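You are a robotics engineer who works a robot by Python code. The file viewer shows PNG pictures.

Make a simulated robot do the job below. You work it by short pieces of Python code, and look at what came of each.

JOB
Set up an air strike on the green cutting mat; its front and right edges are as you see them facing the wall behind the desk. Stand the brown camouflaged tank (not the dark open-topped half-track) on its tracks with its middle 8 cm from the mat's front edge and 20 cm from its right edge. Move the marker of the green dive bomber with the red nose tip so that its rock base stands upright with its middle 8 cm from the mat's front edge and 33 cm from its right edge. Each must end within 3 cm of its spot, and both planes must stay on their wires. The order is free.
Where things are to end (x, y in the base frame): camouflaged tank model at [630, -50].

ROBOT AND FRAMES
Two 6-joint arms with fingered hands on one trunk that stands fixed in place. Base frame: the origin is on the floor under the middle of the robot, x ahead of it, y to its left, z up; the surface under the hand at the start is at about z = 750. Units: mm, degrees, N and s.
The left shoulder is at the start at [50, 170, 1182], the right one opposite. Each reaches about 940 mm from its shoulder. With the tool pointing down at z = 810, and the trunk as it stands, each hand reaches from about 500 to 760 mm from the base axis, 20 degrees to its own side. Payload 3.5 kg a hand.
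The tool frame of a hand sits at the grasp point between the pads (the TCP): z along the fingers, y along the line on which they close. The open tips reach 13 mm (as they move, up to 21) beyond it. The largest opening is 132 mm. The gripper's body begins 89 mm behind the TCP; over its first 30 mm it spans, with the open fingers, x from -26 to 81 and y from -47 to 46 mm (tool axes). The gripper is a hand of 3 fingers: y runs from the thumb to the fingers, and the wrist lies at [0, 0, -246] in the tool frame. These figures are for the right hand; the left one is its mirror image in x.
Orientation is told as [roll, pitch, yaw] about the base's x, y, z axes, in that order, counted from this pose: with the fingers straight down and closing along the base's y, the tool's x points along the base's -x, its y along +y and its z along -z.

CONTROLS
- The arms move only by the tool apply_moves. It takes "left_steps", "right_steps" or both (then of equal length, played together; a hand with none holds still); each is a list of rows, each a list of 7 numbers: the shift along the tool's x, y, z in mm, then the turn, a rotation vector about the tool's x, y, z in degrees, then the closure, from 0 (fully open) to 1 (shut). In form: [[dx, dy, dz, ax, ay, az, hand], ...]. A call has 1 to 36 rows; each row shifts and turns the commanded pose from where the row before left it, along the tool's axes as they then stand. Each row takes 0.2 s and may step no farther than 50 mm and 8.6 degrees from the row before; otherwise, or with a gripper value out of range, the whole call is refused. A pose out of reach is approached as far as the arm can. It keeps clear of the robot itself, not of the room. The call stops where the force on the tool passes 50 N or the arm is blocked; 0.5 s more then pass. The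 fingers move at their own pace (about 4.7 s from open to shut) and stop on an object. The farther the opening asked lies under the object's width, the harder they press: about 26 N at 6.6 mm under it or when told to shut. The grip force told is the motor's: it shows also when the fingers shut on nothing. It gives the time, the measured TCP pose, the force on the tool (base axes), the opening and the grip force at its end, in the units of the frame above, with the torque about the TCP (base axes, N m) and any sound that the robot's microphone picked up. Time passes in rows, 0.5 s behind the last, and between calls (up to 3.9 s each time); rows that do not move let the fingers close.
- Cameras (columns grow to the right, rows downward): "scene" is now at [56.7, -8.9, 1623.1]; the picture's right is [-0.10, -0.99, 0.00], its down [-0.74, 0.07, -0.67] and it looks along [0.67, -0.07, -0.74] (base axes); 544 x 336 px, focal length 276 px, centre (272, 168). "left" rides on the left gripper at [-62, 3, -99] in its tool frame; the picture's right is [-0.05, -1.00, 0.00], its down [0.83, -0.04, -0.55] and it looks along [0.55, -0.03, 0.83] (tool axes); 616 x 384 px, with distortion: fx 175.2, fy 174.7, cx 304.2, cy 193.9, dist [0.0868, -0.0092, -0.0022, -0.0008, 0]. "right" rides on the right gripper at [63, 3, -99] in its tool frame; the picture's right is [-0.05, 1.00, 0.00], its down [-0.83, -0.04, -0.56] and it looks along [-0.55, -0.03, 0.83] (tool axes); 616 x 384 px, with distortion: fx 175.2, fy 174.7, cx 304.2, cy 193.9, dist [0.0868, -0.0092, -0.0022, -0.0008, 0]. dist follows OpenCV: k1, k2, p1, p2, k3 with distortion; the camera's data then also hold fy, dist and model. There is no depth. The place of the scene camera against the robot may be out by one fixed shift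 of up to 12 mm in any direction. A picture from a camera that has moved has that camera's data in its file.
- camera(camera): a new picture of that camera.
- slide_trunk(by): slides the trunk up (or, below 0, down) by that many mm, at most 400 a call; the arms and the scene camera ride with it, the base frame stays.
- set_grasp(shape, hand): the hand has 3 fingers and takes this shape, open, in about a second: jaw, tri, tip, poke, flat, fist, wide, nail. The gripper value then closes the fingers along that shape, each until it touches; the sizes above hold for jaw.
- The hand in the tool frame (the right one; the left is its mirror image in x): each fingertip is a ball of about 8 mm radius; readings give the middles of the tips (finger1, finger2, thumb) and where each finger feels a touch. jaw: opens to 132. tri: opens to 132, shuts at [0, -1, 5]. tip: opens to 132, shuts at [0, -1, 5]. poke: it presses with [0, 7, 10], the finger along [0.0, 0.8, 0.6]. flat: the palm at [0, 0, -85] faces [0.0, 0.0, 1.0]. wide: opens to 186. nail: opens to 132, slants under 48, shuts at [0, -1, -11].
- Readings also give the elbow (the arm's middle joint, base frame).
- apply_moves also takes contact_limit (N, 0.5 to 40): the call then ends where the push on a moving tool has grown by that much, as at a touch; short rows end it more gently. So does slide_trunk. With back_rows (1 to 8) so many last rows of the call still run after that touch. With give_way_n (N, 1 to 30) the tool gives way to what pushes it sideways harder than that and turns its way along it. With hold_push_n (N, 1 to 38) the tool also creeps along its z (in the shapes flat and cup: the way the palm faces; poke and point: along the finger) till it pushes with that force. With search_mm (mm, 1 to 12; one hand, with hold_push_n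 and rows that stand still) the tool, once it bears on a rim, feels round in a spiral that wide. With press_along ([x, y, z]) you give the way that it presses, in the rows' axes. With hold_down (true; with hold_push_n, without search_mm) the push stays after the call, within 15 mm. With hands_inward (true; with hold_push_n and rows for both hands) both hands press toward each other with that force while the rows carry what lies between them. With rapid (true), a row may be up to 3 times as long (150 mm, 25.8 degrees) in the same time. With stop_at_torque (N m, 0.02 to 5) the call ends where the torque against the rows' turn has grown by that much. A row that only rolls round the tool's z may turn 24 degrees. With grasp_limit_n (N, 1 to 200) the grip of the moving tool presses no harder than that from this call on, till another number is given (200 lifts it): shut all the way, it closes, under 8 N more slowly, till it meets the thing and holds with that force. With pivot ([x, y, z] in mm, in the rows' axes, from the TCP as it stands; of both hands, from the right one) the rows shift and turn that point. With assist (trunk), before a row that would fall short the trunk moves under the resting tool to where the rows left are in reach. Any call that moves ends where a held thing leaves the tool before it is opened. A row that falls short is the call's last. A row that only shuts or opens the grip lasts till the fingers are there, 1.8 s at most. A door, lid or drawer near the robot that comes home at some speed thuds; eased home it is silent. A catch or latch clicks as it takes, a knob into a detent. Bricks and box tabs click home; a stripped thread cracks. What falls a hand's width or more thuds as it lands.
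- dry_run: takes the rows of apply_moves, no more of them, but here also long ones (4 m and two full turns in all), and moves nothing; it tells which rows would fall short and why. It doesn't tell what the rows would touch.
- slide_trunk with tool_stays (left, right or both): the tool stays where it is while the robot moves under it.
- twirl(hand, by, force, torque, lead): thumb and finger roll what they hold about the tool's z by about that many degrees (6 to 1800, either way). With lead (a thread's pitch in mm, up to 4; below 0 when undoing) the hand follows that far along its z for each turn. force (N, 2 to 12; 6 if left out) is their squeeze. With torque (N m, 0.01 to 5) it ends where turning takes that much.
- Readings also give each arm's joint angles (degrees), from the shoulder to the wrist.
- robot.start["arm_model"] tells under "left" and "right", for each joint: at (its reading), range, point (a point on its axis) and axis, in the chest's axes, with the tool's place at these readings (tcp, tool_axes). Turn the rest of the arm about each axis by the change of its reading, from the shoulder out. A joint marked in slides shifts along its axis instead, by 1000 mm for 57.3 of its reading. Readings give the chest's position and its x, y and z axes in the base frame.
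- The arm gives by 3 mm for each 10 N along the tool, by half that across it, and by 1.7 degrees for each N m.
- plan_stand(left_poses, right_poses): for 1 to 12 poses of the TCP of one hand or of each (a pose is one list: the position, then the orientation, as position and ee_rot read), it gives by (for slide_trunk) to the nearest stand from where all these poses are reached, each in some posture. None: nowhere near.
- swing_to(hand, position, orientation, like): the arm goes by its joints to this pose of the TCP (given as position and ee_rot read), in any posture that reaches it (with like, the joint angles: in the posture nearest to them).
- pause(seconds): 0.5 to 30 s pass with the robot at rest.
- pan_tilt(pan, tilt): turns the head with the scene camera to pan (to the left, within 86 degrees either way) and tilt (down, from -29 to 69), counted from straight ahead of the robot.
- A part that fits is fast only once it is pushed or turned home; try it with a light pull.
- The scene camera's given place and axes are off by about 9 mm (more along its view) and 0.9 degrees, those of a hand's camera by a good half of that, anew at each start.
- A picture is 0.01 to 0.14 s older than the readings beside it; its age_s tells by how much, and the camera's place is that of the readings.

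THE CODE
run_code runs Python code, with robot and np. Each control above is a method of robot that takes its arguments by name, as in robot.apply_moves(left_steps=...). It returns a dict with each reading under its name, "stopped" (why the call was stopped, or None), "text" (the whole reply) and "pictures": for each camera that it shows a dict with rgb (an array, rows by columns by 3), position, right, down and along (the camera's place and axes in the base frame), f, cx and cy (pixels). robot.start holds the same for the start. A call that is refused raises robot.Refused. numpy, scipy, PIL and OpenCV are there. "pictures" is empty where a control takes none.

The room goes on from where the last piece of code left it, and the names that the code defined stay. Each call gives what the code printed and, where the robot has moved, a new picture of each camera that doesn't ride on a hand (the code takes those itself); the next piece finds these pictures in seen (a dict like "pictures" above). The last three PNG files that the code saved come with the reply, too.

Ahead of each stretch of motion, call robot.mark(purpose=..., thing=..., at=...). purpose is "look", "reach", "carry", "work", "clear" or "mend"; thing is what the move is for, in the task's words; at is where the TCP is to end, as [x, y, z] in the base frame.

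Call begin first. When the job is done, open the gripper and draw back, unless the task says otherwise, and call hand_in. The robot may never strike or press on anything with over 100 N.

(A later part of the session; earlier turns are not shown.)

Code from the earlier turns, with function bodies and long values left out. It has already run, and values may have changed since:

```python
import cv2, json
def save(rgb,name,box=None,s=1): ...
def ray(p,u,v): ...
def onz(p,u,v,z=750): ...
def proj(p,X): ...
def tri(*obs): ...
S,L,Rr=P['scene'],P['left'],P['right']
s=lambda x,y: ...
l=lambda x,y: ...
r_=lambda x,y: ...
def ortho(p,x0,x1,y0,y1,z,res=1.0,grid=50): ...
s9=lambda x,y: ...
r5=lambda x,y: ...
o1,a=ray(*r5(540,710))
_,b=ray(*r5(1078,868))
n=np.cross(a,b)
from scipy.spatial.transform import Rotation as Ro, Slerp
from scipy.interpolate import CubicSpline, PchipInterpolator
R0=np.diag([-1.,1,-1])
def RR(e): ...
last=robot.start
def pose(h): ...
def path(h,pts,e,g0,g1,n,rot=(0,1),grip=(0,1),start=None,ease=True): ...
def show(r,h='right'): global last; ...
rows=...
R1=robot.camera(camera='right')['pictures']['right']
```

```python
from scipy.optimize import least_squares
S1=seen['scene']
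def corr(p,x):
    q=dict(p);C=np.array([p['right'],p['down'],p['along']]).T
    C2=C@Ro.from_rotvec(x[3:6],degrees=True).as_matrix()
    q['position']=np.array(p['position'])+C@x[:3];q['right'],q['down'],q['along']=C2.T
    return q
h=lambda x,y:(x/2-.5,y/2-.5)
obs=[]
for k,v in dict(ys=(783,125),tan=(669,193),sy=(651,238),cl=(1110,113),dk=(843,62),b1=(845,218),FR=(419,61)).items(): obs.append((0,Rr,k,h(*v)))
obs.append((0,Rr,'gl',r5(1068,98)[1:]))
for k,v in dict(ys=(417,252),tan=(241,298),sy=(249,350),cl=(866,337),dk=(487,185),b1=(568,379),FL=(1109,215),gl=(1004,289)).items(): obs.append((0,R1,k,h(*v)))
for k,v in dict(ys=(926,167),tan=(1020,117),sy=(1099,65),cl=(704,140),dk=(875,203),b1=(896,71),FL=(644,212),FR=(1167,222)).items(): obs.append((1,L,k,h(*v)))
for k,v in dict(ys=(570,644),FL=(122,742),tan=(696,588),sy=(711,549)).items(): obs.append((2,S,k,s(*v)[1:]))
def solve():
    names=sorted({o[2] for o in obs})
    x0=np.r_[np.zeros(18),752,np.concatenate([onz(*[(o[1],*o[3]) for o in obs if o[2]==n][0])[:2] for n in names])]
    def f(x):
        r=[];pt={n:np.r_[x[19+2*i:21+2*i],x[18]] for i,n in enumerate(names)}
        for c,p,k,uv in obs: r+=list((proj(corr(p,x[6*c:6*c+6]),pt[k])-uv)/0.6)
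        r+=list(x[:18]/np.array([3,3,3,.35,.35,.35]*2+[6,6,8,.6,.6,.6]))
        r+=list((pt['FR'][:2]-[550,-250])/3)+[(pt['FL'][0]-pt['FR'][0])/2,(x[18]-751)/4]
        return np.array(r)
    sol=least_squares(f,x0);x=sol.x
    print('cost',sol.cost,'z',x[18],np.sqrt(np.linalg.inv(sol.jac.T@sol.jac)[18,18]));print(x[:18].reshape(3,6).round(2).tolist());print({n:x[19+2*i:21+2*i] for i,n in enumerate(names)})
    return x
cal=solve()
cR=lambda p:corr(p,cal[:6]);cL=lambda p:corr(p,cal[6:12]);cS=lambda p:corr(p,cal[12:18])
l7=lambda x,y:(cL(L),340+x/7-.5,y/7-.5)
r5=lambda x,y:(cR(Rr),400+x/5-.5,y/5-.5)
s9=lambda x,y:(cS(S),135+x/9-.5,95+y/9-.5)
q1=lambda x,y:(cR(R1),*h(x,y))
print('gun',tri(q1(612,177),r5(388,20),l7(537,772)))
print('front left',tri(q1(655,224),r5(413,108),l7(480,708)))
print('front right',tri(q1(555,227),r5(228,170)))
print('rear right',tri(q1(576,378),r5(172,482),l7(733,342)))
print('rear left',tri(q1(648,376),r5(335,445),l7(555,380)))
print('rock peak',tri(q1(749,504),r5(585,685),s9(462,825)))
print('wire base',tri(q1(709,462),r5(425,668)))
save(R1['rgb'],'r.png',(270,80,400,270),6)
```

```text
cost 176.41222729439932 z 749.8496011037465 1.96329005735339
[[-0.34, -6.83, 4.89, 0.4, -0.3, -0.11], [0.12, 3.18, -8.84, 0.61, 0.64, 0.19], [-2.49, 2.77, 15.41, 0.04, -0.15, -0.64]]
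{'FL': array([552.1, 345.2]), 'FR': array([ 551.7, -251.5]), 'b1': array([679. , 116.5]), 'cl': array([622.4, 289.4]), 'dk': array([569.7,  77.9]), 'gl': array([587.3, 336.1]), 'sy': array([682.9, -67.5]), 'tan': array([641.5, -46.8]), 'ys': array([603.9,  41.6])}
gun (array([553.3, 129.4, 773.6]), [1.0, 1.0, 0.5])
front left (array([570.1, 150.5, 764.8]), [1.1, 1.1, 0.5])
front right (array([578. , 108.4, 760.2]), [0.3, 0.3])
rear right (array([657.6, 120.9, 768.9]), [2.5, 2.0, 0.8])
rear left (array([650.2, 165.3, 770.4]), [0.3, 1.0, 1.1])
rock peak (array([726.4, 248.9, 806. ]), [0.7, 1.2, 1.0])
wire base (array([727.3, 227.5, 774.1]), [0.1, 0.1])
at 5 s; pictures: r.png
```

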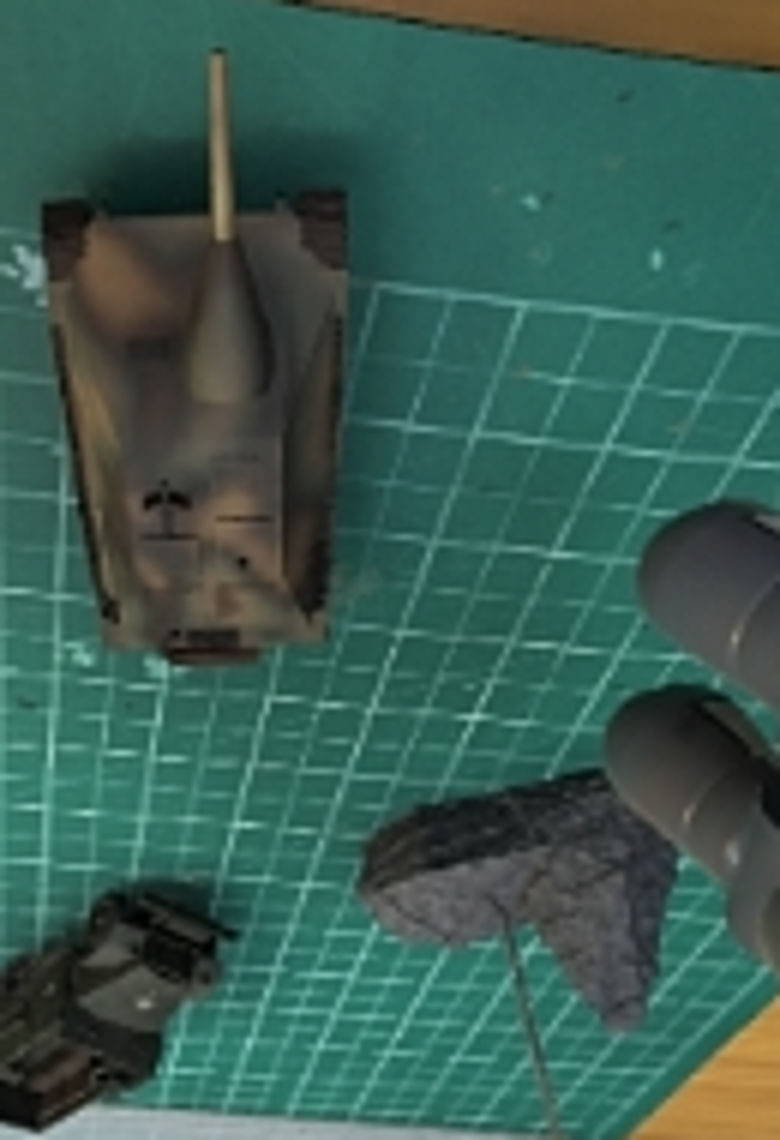

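```python
names=sorted({o[2] for o in obs})
for c,p,k,uv in obs:
    i=names.index(k);print(c,k,proj(corr(p,cal[6*c:6*c+6]),np.r_[cal[19+2*i:21+2*i],cal[18]])-uv)
im=cv2.resize(R1['rgb'],None,fx=2,fy=2,interpolation=cv2.INTER_CUBIC)
p,R=pose('right')
for t in last['right_fingertips']:
    X=p+R@np.array(t)
    for cam,col in ((R1,(255,0,0)),(cR(R1),(255,255,0))):
        uv=proj(cam,X);d=np.linalg.norm(X-cam['position'])
        cv2.circle(im,tuple(int(v) for v in (uv+.5)*2),int(2*175*8/d),col,1)
save(im,'r.png',(350,250,900,520),2)
print(R.T@(R1['position']-p), R1['age_s'])
```

```text
0 ys [-0.2  0.3]
0 tan [ 2.2 -2.2]
0 sy [-0.4  0.5]
0 cl [-0.2 -0.1]
0 dk [ 0.5 -0.6]
0 b1 [-0.1  0.3]
0 FR [-1.1  0.9]
0 gl [-0.8 -0. ]
0 ys [-0.4  0. ]
0 tan [ 2.3 -1.9]
0 sy [-1.  1.]
0 cl [-0.2  0.1]
0 dk [-0.7  0.6]
0 b1 [-1.1 -0.1]
0 FL [0.2 0.3]
0 gl [0.7 0.1]
1 ys [-1.3 -0.3]
1 tan [8.  2.1]
1 sy [-2.2 -0.6]
1 cl [-0.6  0.2]
1 dk [-0.9 -0.4]
1 b1 [-1.7 -0.4]
1 FL [0.1 0.3]
1 FR [-1.7 -0.4]
2 ys [0.2 0. ]
2 FL [0.8 0.1]
2 tan [-1.4  0.8]
2 sy [ 0.2 -0.9]
[  62.     1.6 -100.1] 0.029
at 5 s; pictures: r.png
```

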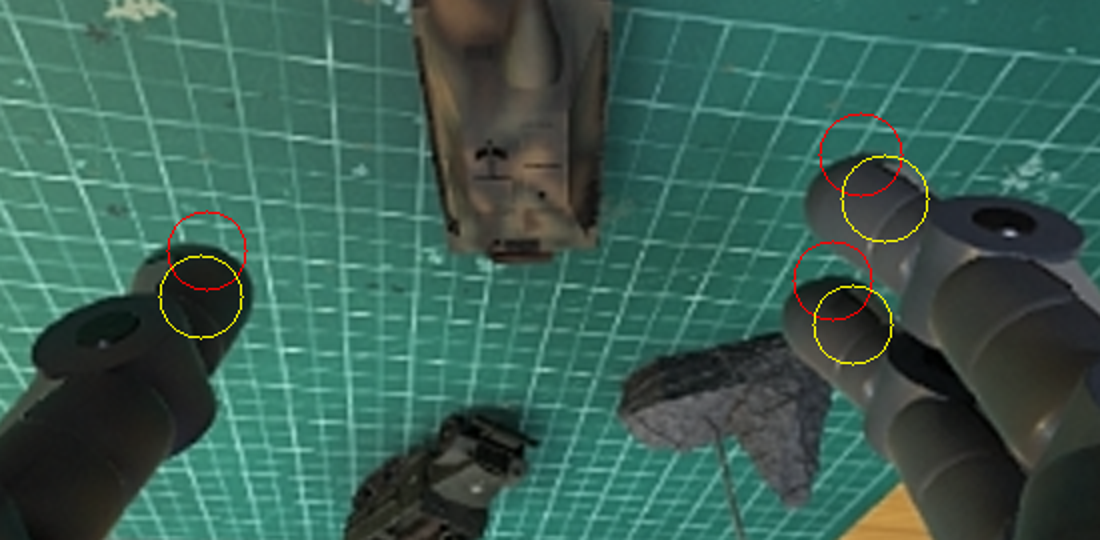

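```python
obs=[o for o in obs if not(o[0]==1 and o[2]=='tan')]
cal=solve()
print('gun',tri(q1(612,177),r5(388,20),l7(537,772)))
print('front left',tri(q1(655,224),r5(413,108),l7(480,708)))
print('front right',tri(q1(555,227),r5(228,170)))
print('rear right',tri(q1(576,378),r5(172,482),l7(733,342)))
print('rear left',tri(q1(648,376),r5(335,445),l7(555,380)))
print('mg',tri(q1(595,325),r5(305,297)))
print('rock peak',tri(q1(749,504),r5(585,685),s9(462,825)))
print('wire base',tri(q1(709,462),r5(425,668)))
im=cv2.resize(R1['rgb'],None,fx=2,fy=2,interpolation=cv2.INTER_CUBIC)
for t in last['right_fingertips']:
    X=p+R@np.array(t)
    for cam,col in ((cR(R1),(255,255,0)),):
        uv=proj(cam,X);d=np.linalg.norm(X-cam['position'])
        cv2.circle(im,tuple(int(v) for v in (uv+.5)*2),int(2*175*8/d),col,1)
save(im,'r.png',(350,250,900,520),2)
```

```text
cost 17.331893542663057 z 751.4499777833439 1.964305473172534
[[-0.1, -5.41, 2.54, 0.39, -0.35, -0.19], [0.26, 0.27, -7.0, 0.36, 0.68, 0.07], [-1.58, 1.7, 10.63, 0.1, -0.15, -0.71]]
{'FL': array([551.5, 346. ]), 'FR': array([ 551. , -250.4]), 'b1': array([678.3, 117.3]), 'cl': array([622.1, 290. ]), 'dk': array([569.3,  77.9]), 'gl': array([586.9, 336.8]), 'sy': array([681.6, -67. ]), 'tan': array([644.6, -51.5]), 'ys': array([603.5,  41.7])}
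gun (array([553.1, 130.3, 773.3]), [1.0, 0.8, 0.3])
front left (array([570. , 151.6, 764.7]), [1.0, 0.9, 0.2])
front right (array([577.6, 108.3, 762.2]), [0.4, 0.4])
rear right (array([657.8, 121.9, 769.3]), [2.4, 2.1, 1.0])
rear left (array([650.3, 166.5, 770.9]), [1.4, 0.8, 2.0])
mg (array([610.2, 129.9, 784.6]), [0.1, 0.1])
rock peak (array([726.1, 248.9, 808.3]), [0.4, 1.0, 0.8])
wire base (array([727. , 227.6, 776.3]), [0.3, 0.3])
at 5 s; pictures: r.png
```

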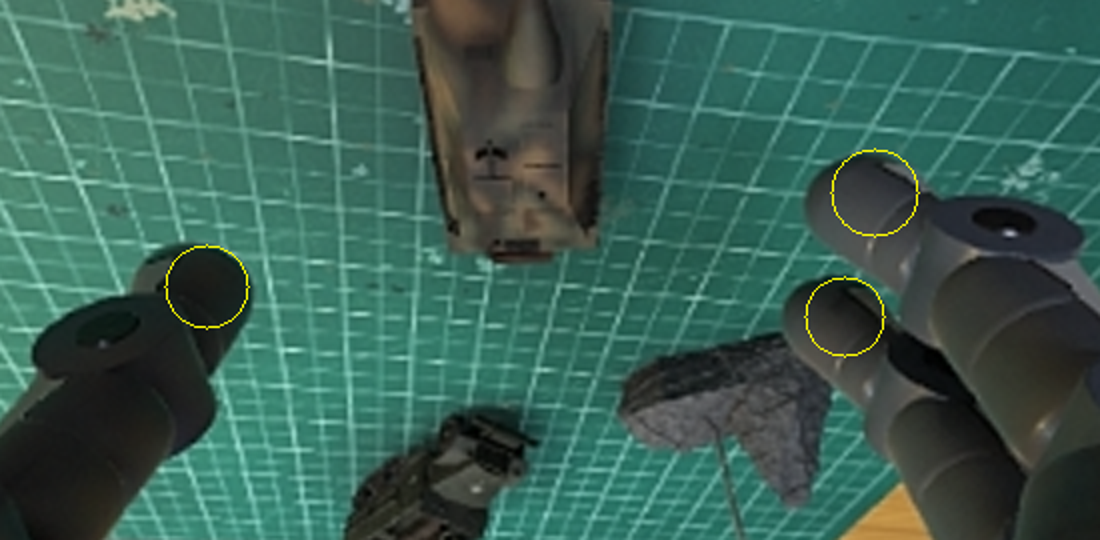

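```python
robot.mark(purpose='reach',thing='brown camouflaged tank',at=[614,137,770])
rows=path('right',[[609,136.8,800],[614,137.3,769.5]],[0,-8,10],0.3,0.47,9)
show(robot.apply_moves(right_steps=rows))
R2=robot.camera(camera='right')['pictures']['right']
save(R2['rgb'],'r.png',None,2)
```

```text
stopped None
time_s: 7.2
right_position: [614.5, 138.4, 769.2]
right_ee_rot: [0.0, -8.2, 10.2]
right_wrist_force: [0.1, -1.1, -0.1]
right_moment: [-0.01, 0.01, -0.02]
right_gripper_width: 69.6
right_finger_force: 0.0
right_shape: jaw
right_fingertips: [[12.0, 43.1, 5.1], [-11.4, 42.8, 5.0], [-0.3, -44.6, 4.2]]
right_joint angles: [-29.6, 74.7, 0.0, 12.1, -2.8, -66.9, -69.6]
right_elbow: [498.1, 83.4, 1040.7]
right joints allow a turn about the tool's z of: [240.0, -100.0]
trunk travel left (down, up): [-667.0, 43.0]
chest position: [1.0, 0.6, 1180.7]
chest axes: [[1.0, 0.0, -0.001], [0.0, 1.0, -0.0007], [0.001, 0.0007, 1.0]]
head pan, tilt: [-5.7, 47.9]
at 7 s; pictures: scene, r.png
```

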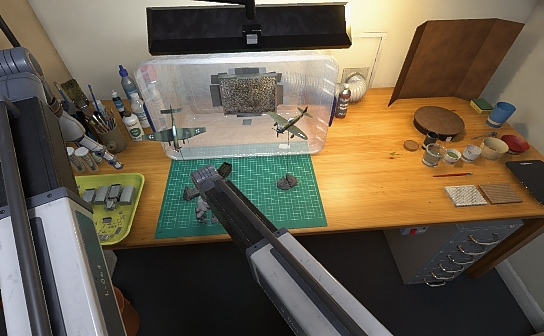

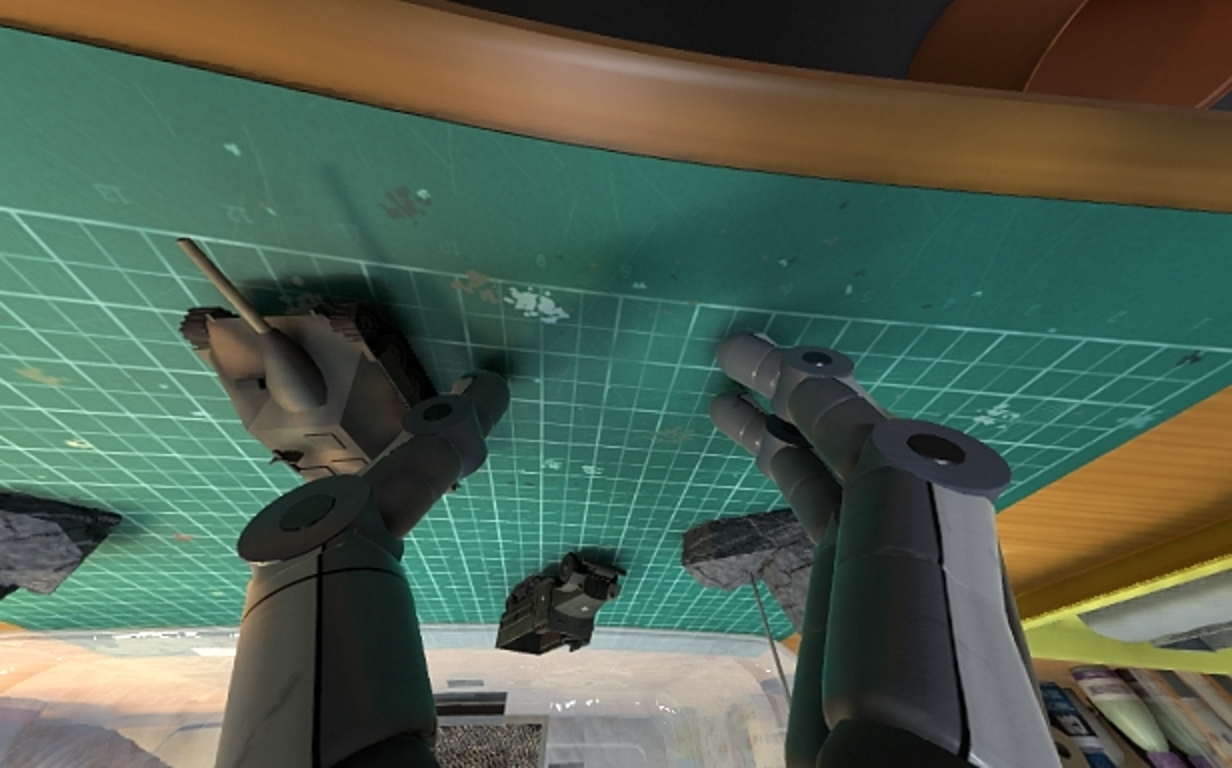

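```python
R3=robot.camera(camera='right')['pictures']['right']
L3=robot.camera(camera='left')['pictures']['left']
print(np.abs(R3['rgb'].astype(int)-R2['rgb']).mean())
save(R3['rgb'],'r.png',(70,100,270,270),5)
save(L3['rgb'],'l.png',(400,0,560,130),7)
save(ortho(cR(R3),530,730,-20,180,766,5,grid=20),'o.png')
```

```text
6.327981263528138
at 7 s; pictures: r.png, l.png, o.png
```

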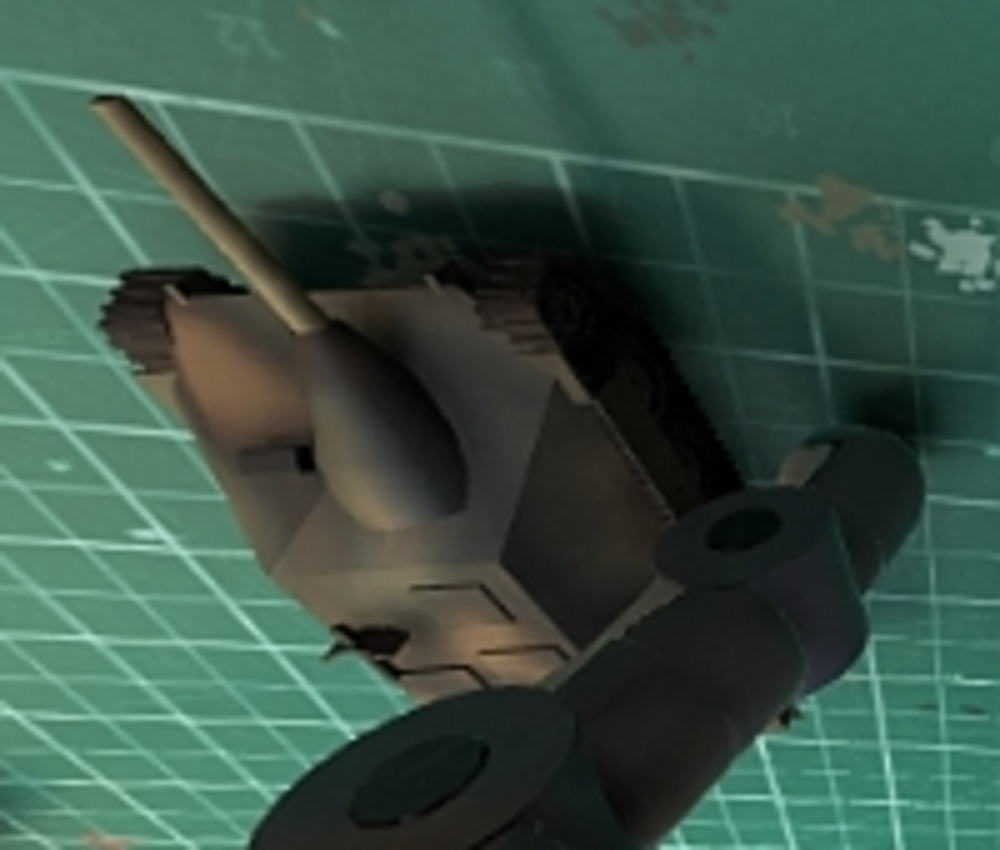

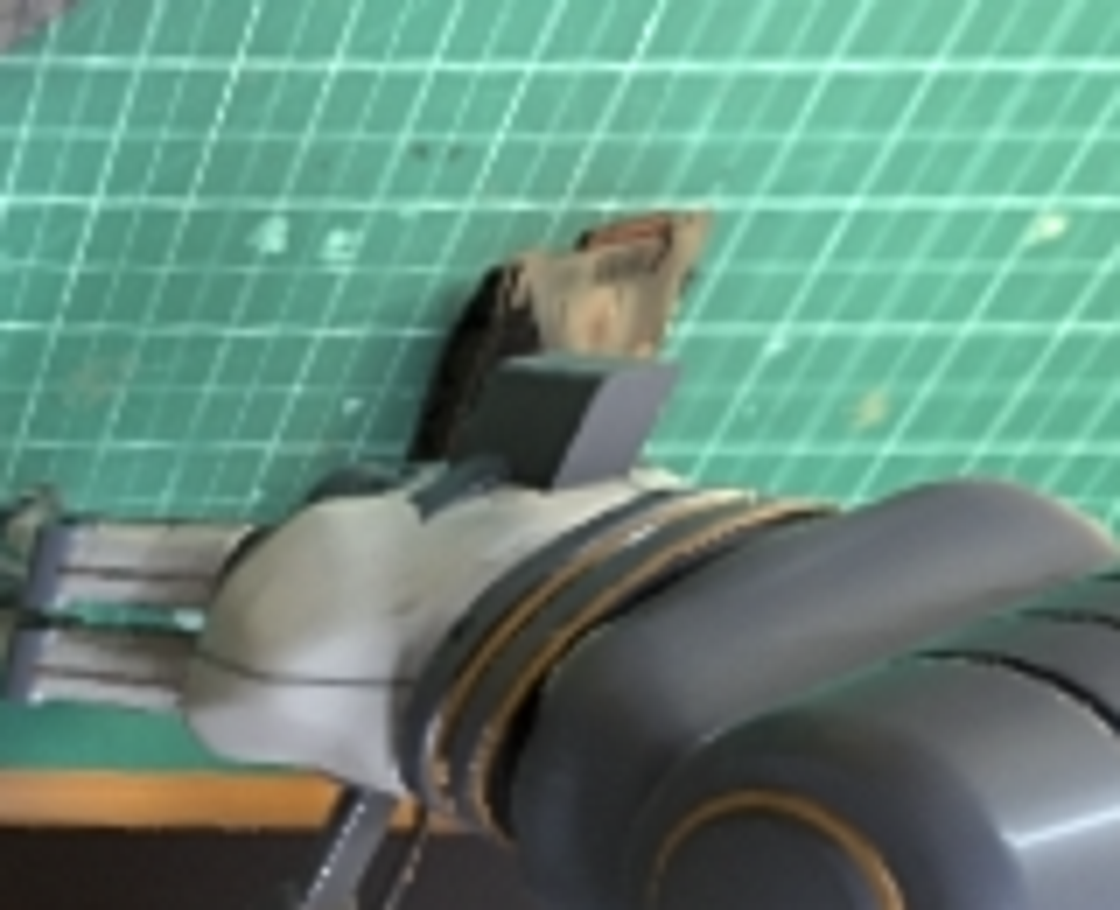

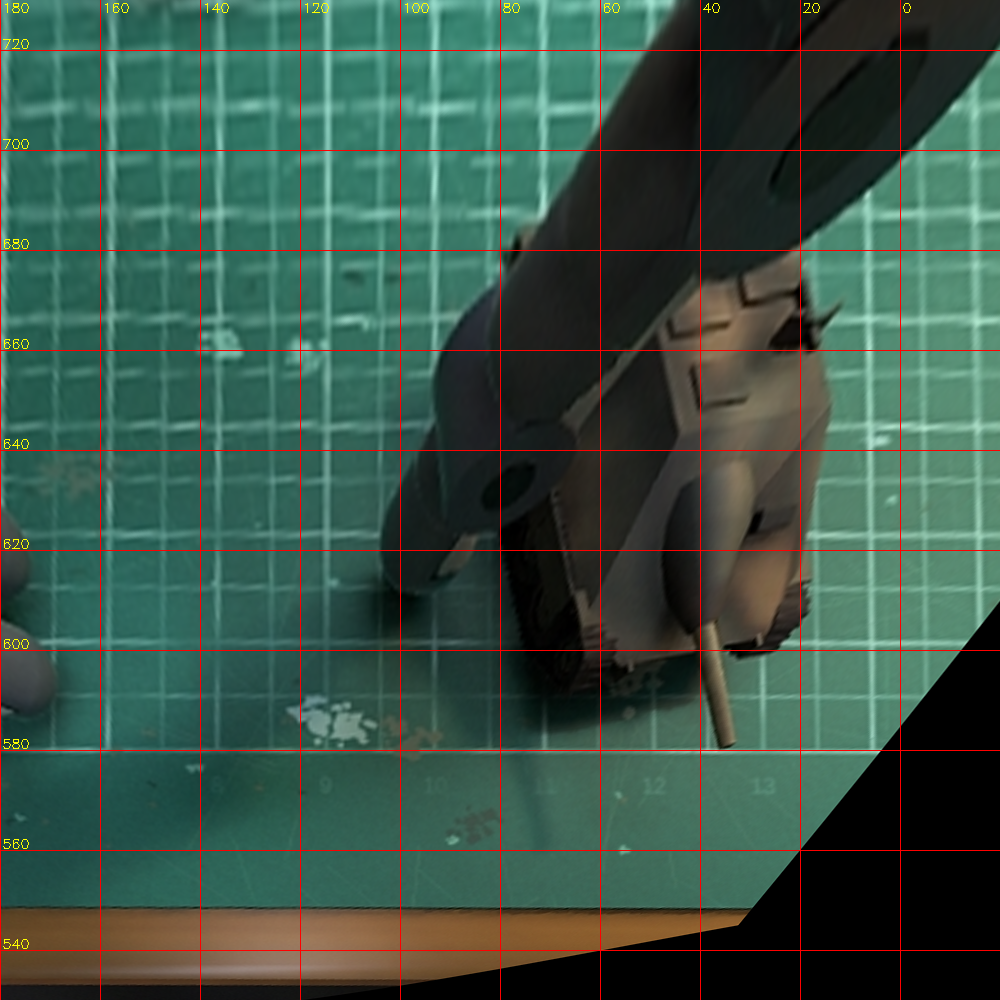

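```python
q3=lambda x,y:(cR(R3),70+x/5-.5,100+y/5-.5)
print('gun',onz(*q3(108,102),773.3),'mg',onz(*q3(365,638),784.6),'rear right',onz(cL(L3),400+710/7-.5,213/7-.5,770))
robot.mark(purpose='mend',thing='brown camouflaged tank',at=[636,50,812])
rows=path('right',[[613,139,800],[616,125,819],[630,70,822],[636,50,812]],[0,-8,10],0.47,0.40,12,grip=(0.3,0.9))
show(robot.apply_moves(right_steps=rows))
R4=robot.camera(camera='right')['pictures']['right']
save(R4['rgb'],'r.png',None,2)
save(ortho(cR(R4),540,740,-50,150,767,5,grid=20),'o.png')
```

```text
gun [577.4  42.1 773.3] mg [636.4  42.2 784.6] rear right [681.7  38.  770. ]
stopped None
time_s: 10.1
right_position: [636.2, 50.7, 814.1]
right_ee_rot: [0.1, -8.2, 10.2]
right_wrist_force: [-0.4, 0.2, -0.5]
right_moment: [-0.01, 0.02, 0.03]
right_gripper_width: 78.8
right_finger_force: 0.2
right_shape: jaw
right_fingertips: [[11.9, 46.7, 4.7], [-11.4, 46.8, 5.0], [0.2, -47.6, 4.0]]
right_joint angles: [-21.1, 78.2, 0.0, 10.5, -1.5, -70.1, -78.6]
right_elbow: [508.9, 8.9, 1079.7]
right joints allow a turn about the tool's z of: [250.0, -90.0]
trunk travel left (down, up): [-667.0, 43.0]
chest position: [1.1, 0.5, 1180.8]
chest axes: [[1.0, 0.0, -0.001], [0.0, 1.0, -0.0006], [0.001, 0.0006, 1.0]]
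head pan, tilt: [-5.7, 47.9]
at 10 s; pictures: scene, r.png, o.png
```

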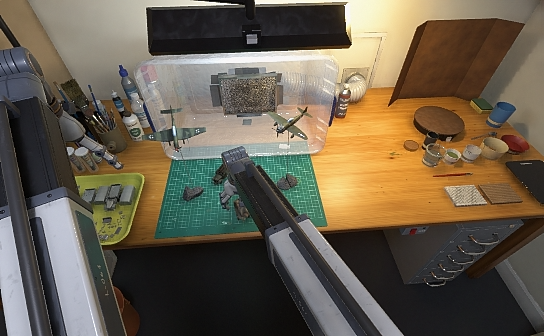

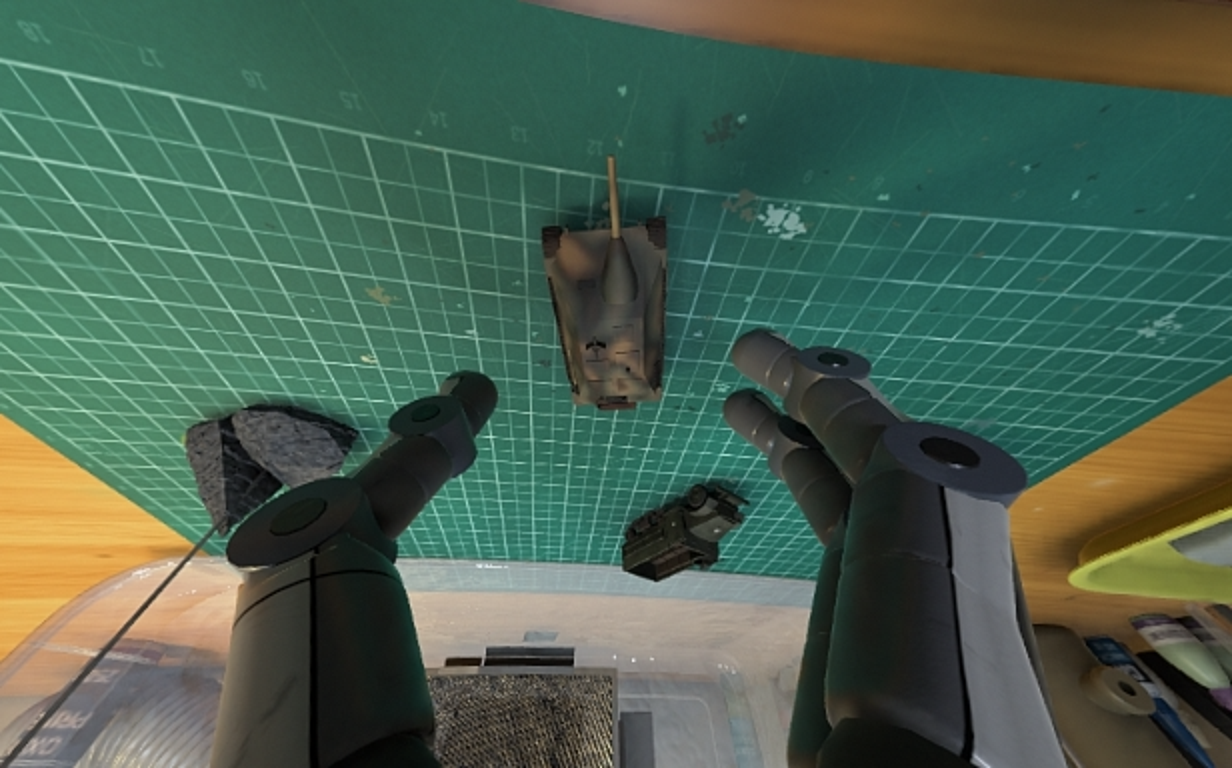

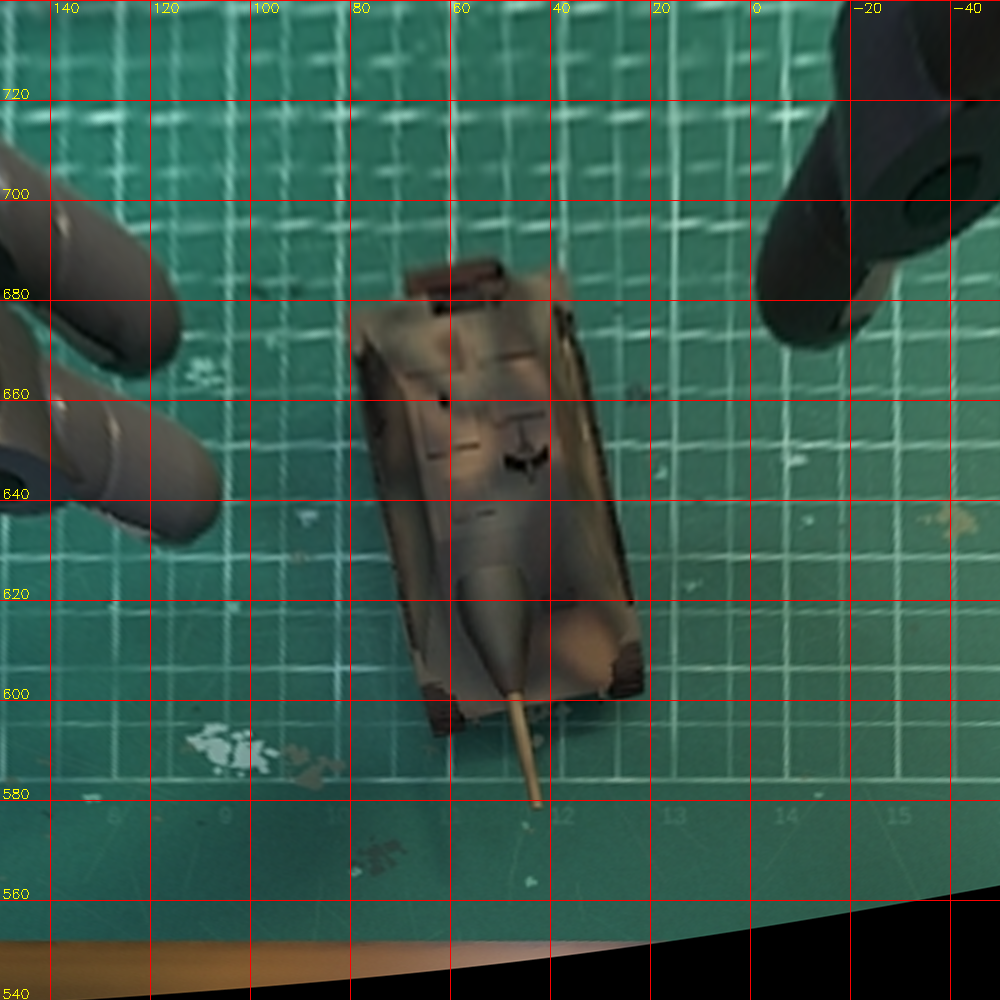

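```python
robot.mark(purpose='reach',thing='brown camouflaged tank',at=[638,50,769])
rows=path('right',[[638,50.5,769]],[0,-8,10.3],0.40,0.50,6)
show(robot.apply_moves(right_steps=rows))
R5=robot.camera(camera='right')['pictures']['right']
save(R5['rgb'],'r.png',None,2)
```

```text
stopped None
time_s: 12.4
right_position: [637.4, 48.7, 769.1]
right_ee_rot: [0.1, -7.6, 10.0]
right_wrist_force: [1.1, 0.2, 4.5]
right_moment: [0.16, 0.07, -0.04]
right_gripper_width: 66.4
right_finger_force: 0.1
right_shape: jaw
right_fingertips: [[11.9, 40.8, 5.7], [-11.9, 41.4, 5.0], [0.2, -42.2, 4.6]]
right_touch: [[16.5, 42.1, 14.1], -, -]
right_joint angles: [-20.9, 74.2, 0.0, 11.3, -1.4, -66.7, -78.7]
right_elbow: [515.6, 5.1, 1043.5]
right joints allow a turn about the tool's z of: [250.0, -90.0]
trunk travel left (down, up): [-667.0, 43.0]
chest position: [0.9, 0.4, 1180.8]
chest axes: [[1.0, 0.0, -0.0008], [0.0, 1.0, -0.0005], [0.0008, 0.0005, 1.0]]
head pan, tilt: [-5.7, 47.9]
at 12 s; pictures: scene, r.png
```

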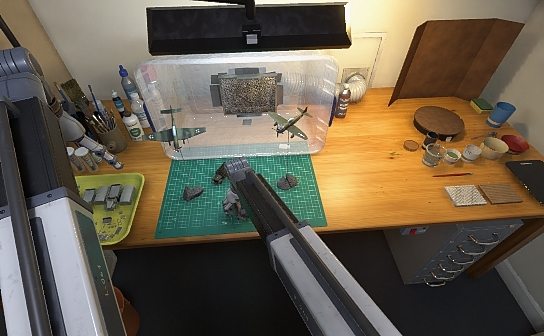

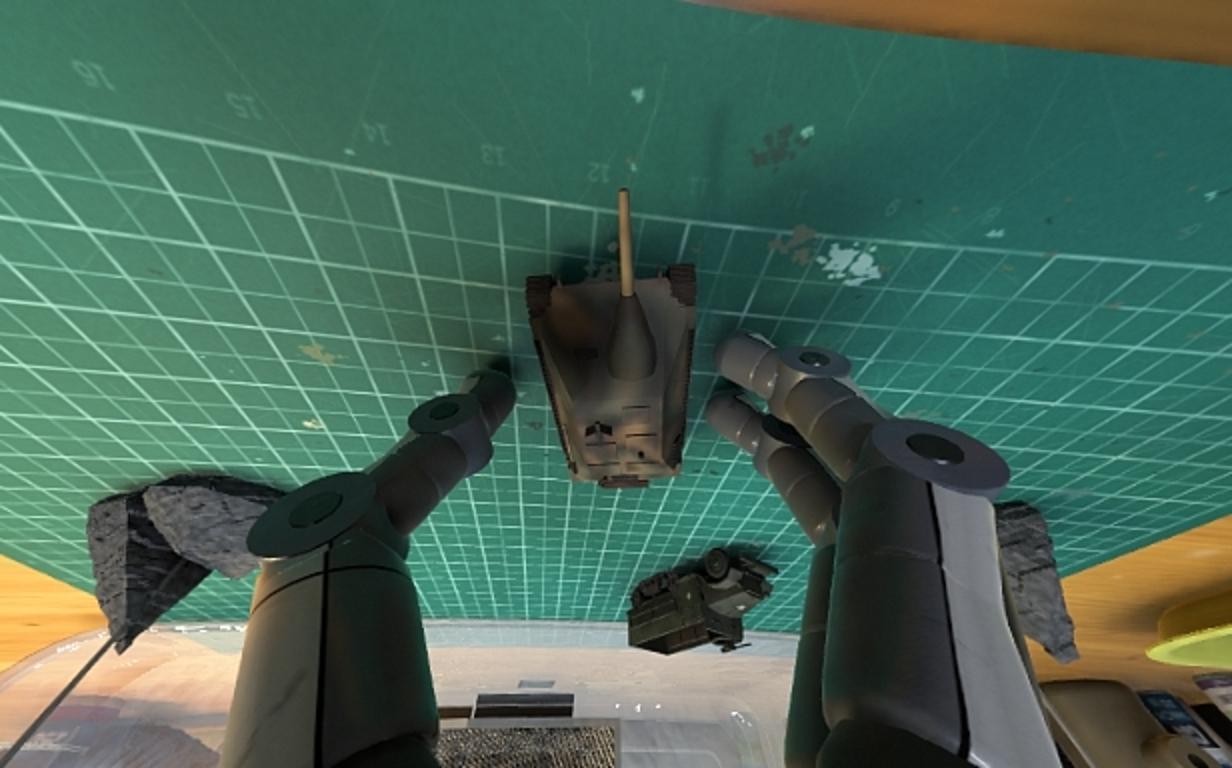

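```python
show(robot.apply_moves(right_steps=[[0,1,-2.5,0,0,0,0.5],[0,0,0,0,0,0,1.0]],grasp_limit_n=9))
R6=robot.camera(camera='right')['pictures']['right']
save(R6['rgb'],'r.png',(180,70,440,290),4)
```

```text
stopped None
time_s: 14.5
right_position: [636.4, 50.6, 770.4]
right_ee_rot: [0.0, -7.9, 10.2]
right_wrist_force: [-0.2, 0.5, 0.0]
right_moment: [0.03, -0.01, 0.0]
right_gripper_width: 41.4
right_finger_force: 9.1
right_shape: jaw
right_fingertips: [[11.4, 27.6, 5.6], [-11.5, 29.2, 5.2], [-0.3, -29.2, 3.9]]
right_touch: [[11.5, 21.8, 4.8], [-12.0, 22.8, 5.1], [-0.5, -22.4, 4.4]]
right_joint angles: [-21.1, 74.2, 0.0, 11.2, -1.7, -66.4, -78.4]
right_elbow: [510.9, 8.7, 1042.6]
right joints allow a turn about the tool's z of: [250.0, -90.0]
trunk travel left (down, up): [-667.0, 43.0]
chest position: [1.1, 0.5, 1180.7]
chest axes: [[1.0, 0.0, -0.001], [0.0, 1.0, -0.0006], [0.001, 0.0006, 1.0]]
head pan, tilt: [-5.7, 47.9]
at 15 s; pictures: scene, r.png
```

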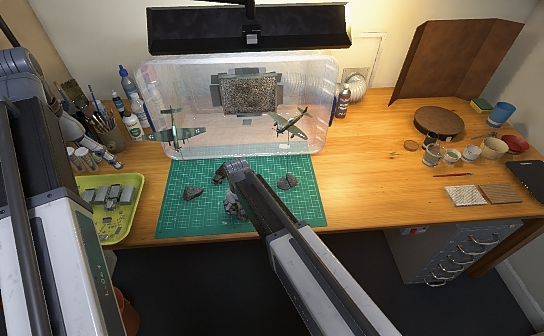

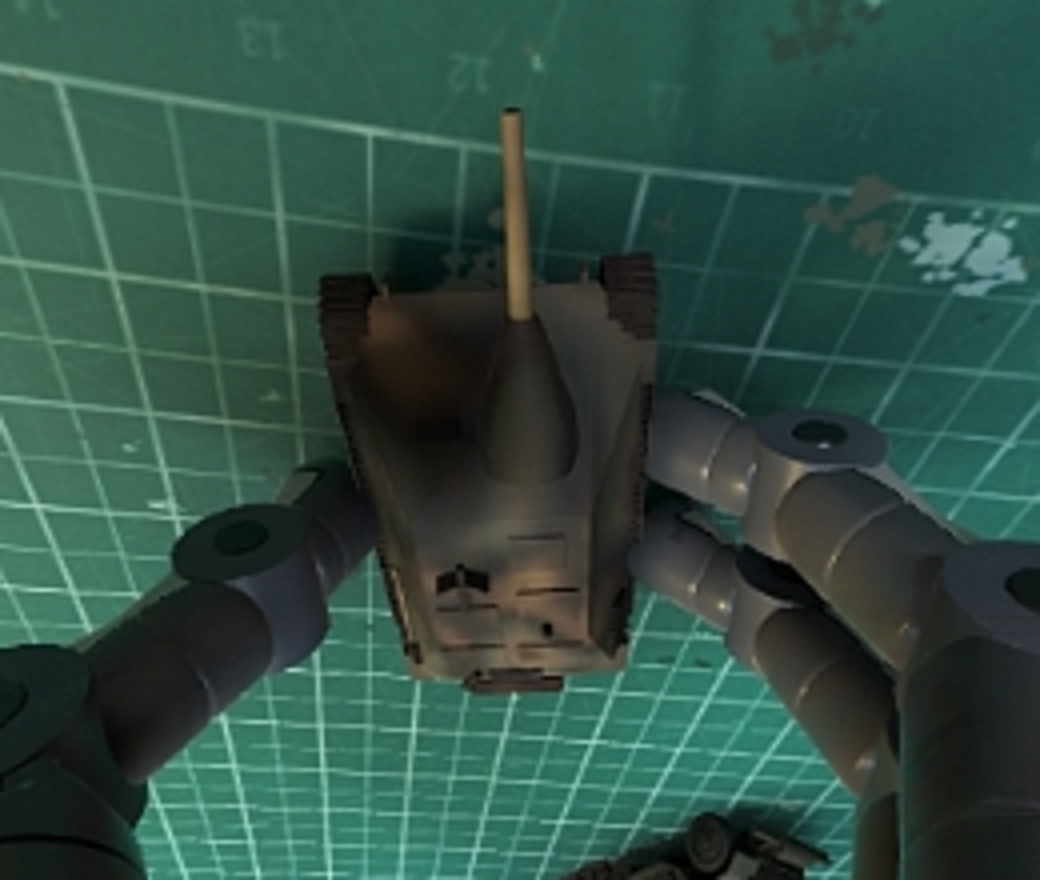

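```python
print('p47',[onz(cS(S1),*uv,1050) for uv in [(307,138),(277,134)]])
robot.mark(purpose='carry',thing='brown camouflaged tank',at=[628,-50,770])
rows=path('right',[[636,47,790],[632,0,800],[628.5,-46,791],[628,-50,776]],[0,-8,10.2],1,1,13)
show(robot.apply_moves(right_steps=rows))
if not last['stopped']:
    p,R=pose('right')
    rows=path('right',[[p[0],p[1],767]],None,1,1,5,ease=False)
    show(robot.apply_moves(right_steps=rows,contact_limit=2))
R7=robot.camera(camera='right')['pictures']['right']
save(R7['rgb'],'r.png',None,2)
save(ortho(cR(R7),530,730,-150,50,767,4,grid=20),'o.png')
```

```text
p47 [array([ 686.1, -174.6, 1050. ]), array([ 712. ,  -84.7, 1050. ])]
stopped None
time_s: 17.4
right_position: [628.0, -52.0, 775.3]
right_ee_rot: [0.0, -8.0, 10.2]
right_wrist_force: [-0.4, 0.4, -0.9]
right_moment: [0.0, 0.01, 0.01]
right_gripper_width: 41.4
right_finger_force: 8.9
right_shape: jaw
right_fingertips: [[11.4, 27.6, 5.6], [-11.5, 29.2, 5.2], [-0.3, -29.2, 3.9]]
right_touch: [[11.4, 21.7, 4.7], [-12.6, 23.2, 4.4], [-0.7, -23.0, 3.7]]
right_joint angles: [-11.7, 73.9, 0.0, 9.0, -0.3, -65.8, -88.3]
right_elbow: [500.7, -75.1, 1048.4]
right joints allow a turn about the tool's z of: [260.0, -80.0]
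trunk travel left (down, up): [-667.0, 43.0]
chest position: [1.1, 0.3, 1180.7]
chest axes: [[1.0, 0.0, -0.001], [0.0, 1.0, -0.0004], [0.001, 0.0004, 1.0]]
head pan, tilt: [-5.7, 47.9]
stopped stopped in row 5 (right hand): the force on the tool changed by as much as was asked; the commanded pose now lies on the row's line, as far along as the tool got
time_s: 19.3
right_position: [628.8, -50.4, 769.1]
right_ee_rot: [0.0, -7.9, 10.2]
right_wrist_force: [-0.3, -0.5, 1.0]
right_moment: [-0.01, 0.03, 0.01]
right_gripper_width: 41.3
right_finger_force: 8.4
right_shape: jaw
right_fingertips: [[11.4, 27.6, 5.6], [-11.5, 29.2, 5.2], [-0.3, -29.2, 3.9]]
right_touch: [[11.1, 21.5, 4.8], [-12.0, 22.5, 4.4], [0.3, -22.7, 4.0]]
right_joint angles: [-11.8, 73.2, 0.0, 9.2, -0.3, -65.2, -88.2]
right_elbow: [503.4, -74.5, 1042.6]
right joints allow a turn about the tool's z of: [260.0, -80.0]
trunk travel left (down, up): [-667.0, 43.0]
chest position: [0.9, 0.3, 1180.8]
chest axes: [[1.0, 0.0, -0.0009], [0.0, 1.0, -0.0004], [0.0009, 0.0004, 1.0]]
head pan, tilt: [-5.7, 47.9]
stopped in row 5 (right hand): the force on the tool changed by as much as was asked; the commanded pose now lies on the row's line, as far along as the tool got
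at 19 s; pictures: scene, r.png, o.png
```

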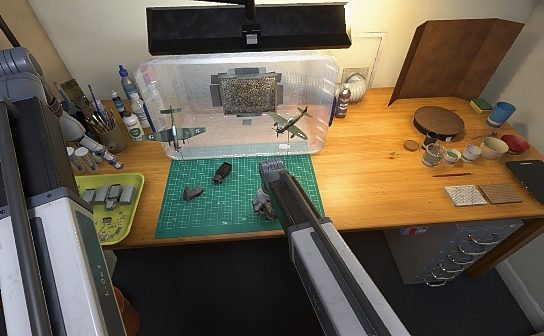

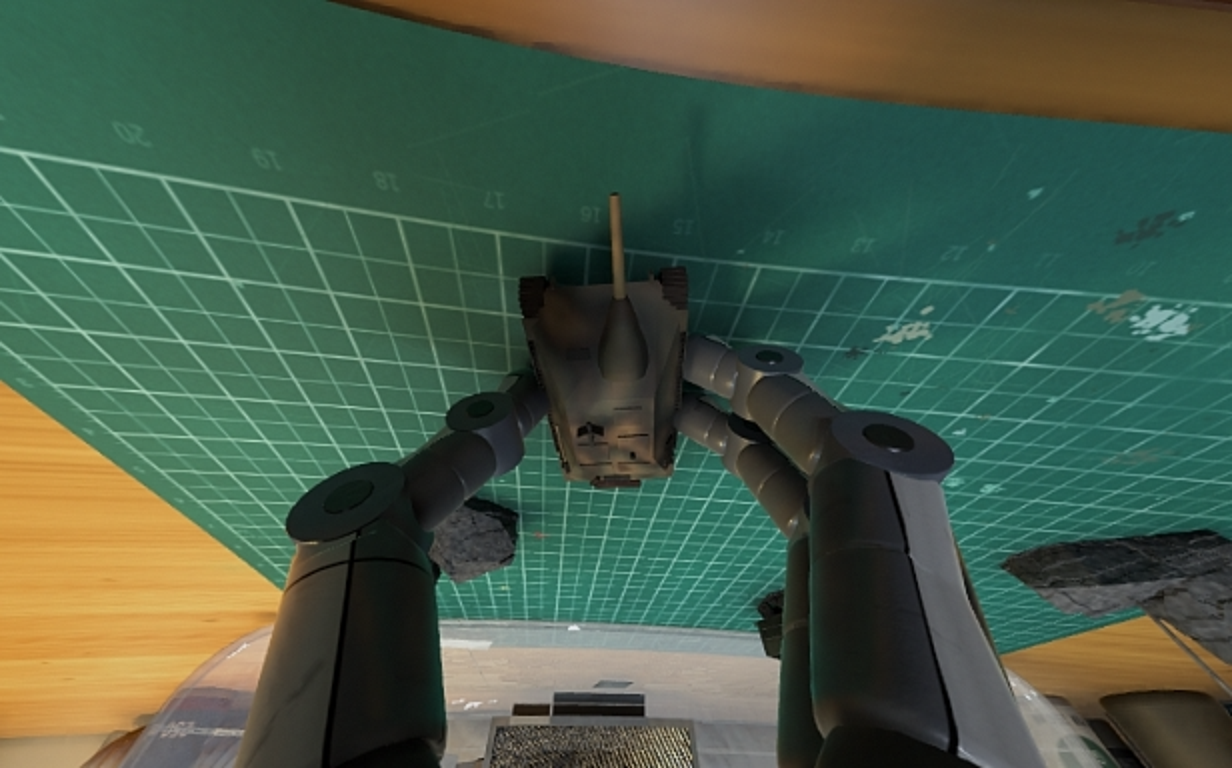

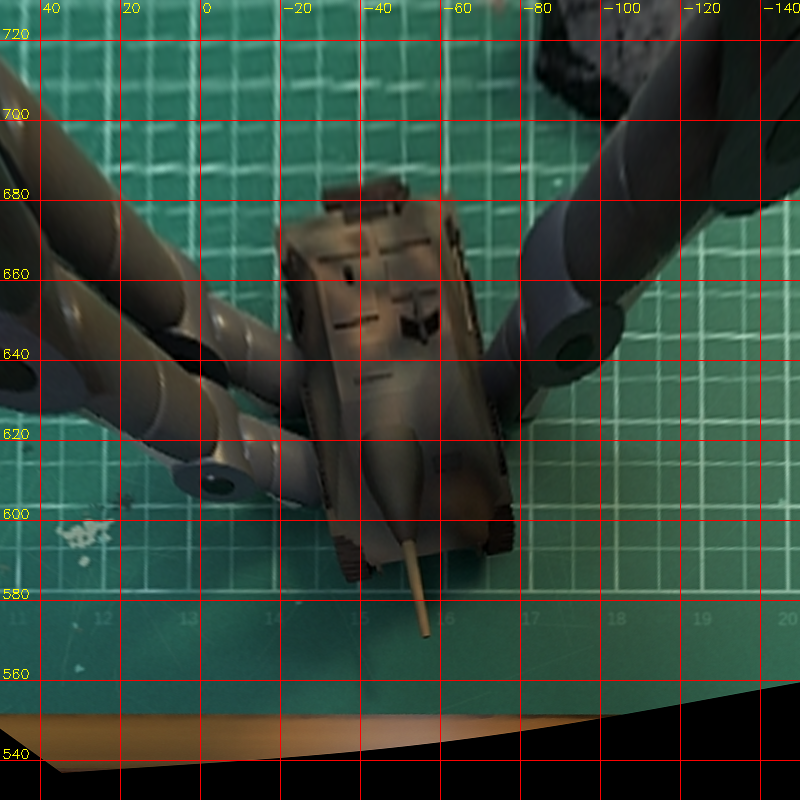

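```python
S2=seen['scene']
def virt(p,c,half=55,n=480):
    # view from the camera's place, aimed at c, upright
    o=np.array(p['position']);a=np.array(c,float)-o;D=np.linalg.norm(a);a/=D
    r=np.cross(a,[0,0,1.]);r/=np.linalg.norm(r);d=np.cross(a,r)
    f=n/2/half*D
    u,v=np.meshgrid(np.arange(n),np.arange(n))
    W=(a+((u-n/2)/f)[...,None]*r+((v-n/2)/f)[...,None]*d).reshape(-1,3)
    cc=np.stack([W@p['right'],W@p['down'],W@p['along']],-1)
    if 'dist' in p:
        K=np.array([[p['f'],0,p['cx']],[0,p['fy'],p['cy']],[0,0,1]])
        uv=cv2.projectPoints(cc,np.zeros(3),np.zeros(3),K,np.array(p['dist']))[0][:,0]
    else: uv=np.stack([p['cx']+p['f']*cc[:,0]/cc[:,2],p['cy']+p['f']*cc[:,1]/cc[:,2]],-1)
    uv=uv.reshape(n,n,2).astype('f4')
    im=cv2.remap(p['rgb'],uv[...,0],uv[...,1],cv2.INTER_CUBIC)
    im=(255*(im/255.)**0.65).astype('u1')
    return dict(rgb=im,position=o,right=r,down=d,along=a,f=f,cx=n/2,cy=n/2)
c0=[728,232,772]
V=[virt(p,c0) for p in (cR(Rr),cR(R1),cR(R3),cR(R7),cS(S2),cL(L))]
save(np.vstack([np.hstack([v['rgb'] for v in V[:3]]),np.hstack([v['rgb'] for v in V[3:]])]),'v.png')
O=[(255*(ortho(p,670,810,160,300,753,3.4,grid=20)/255.)**.65).astype('u1') for p in (cR(Rr),cR(R1),cR(R3),cR(R7),cS(S2),cL(L))]
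save(np.vstack([np.hstack(O[:3]),np.hstack(O[3:])]),'o.png')
```

```text
at 19 s; pictures: v.png, o.png
```

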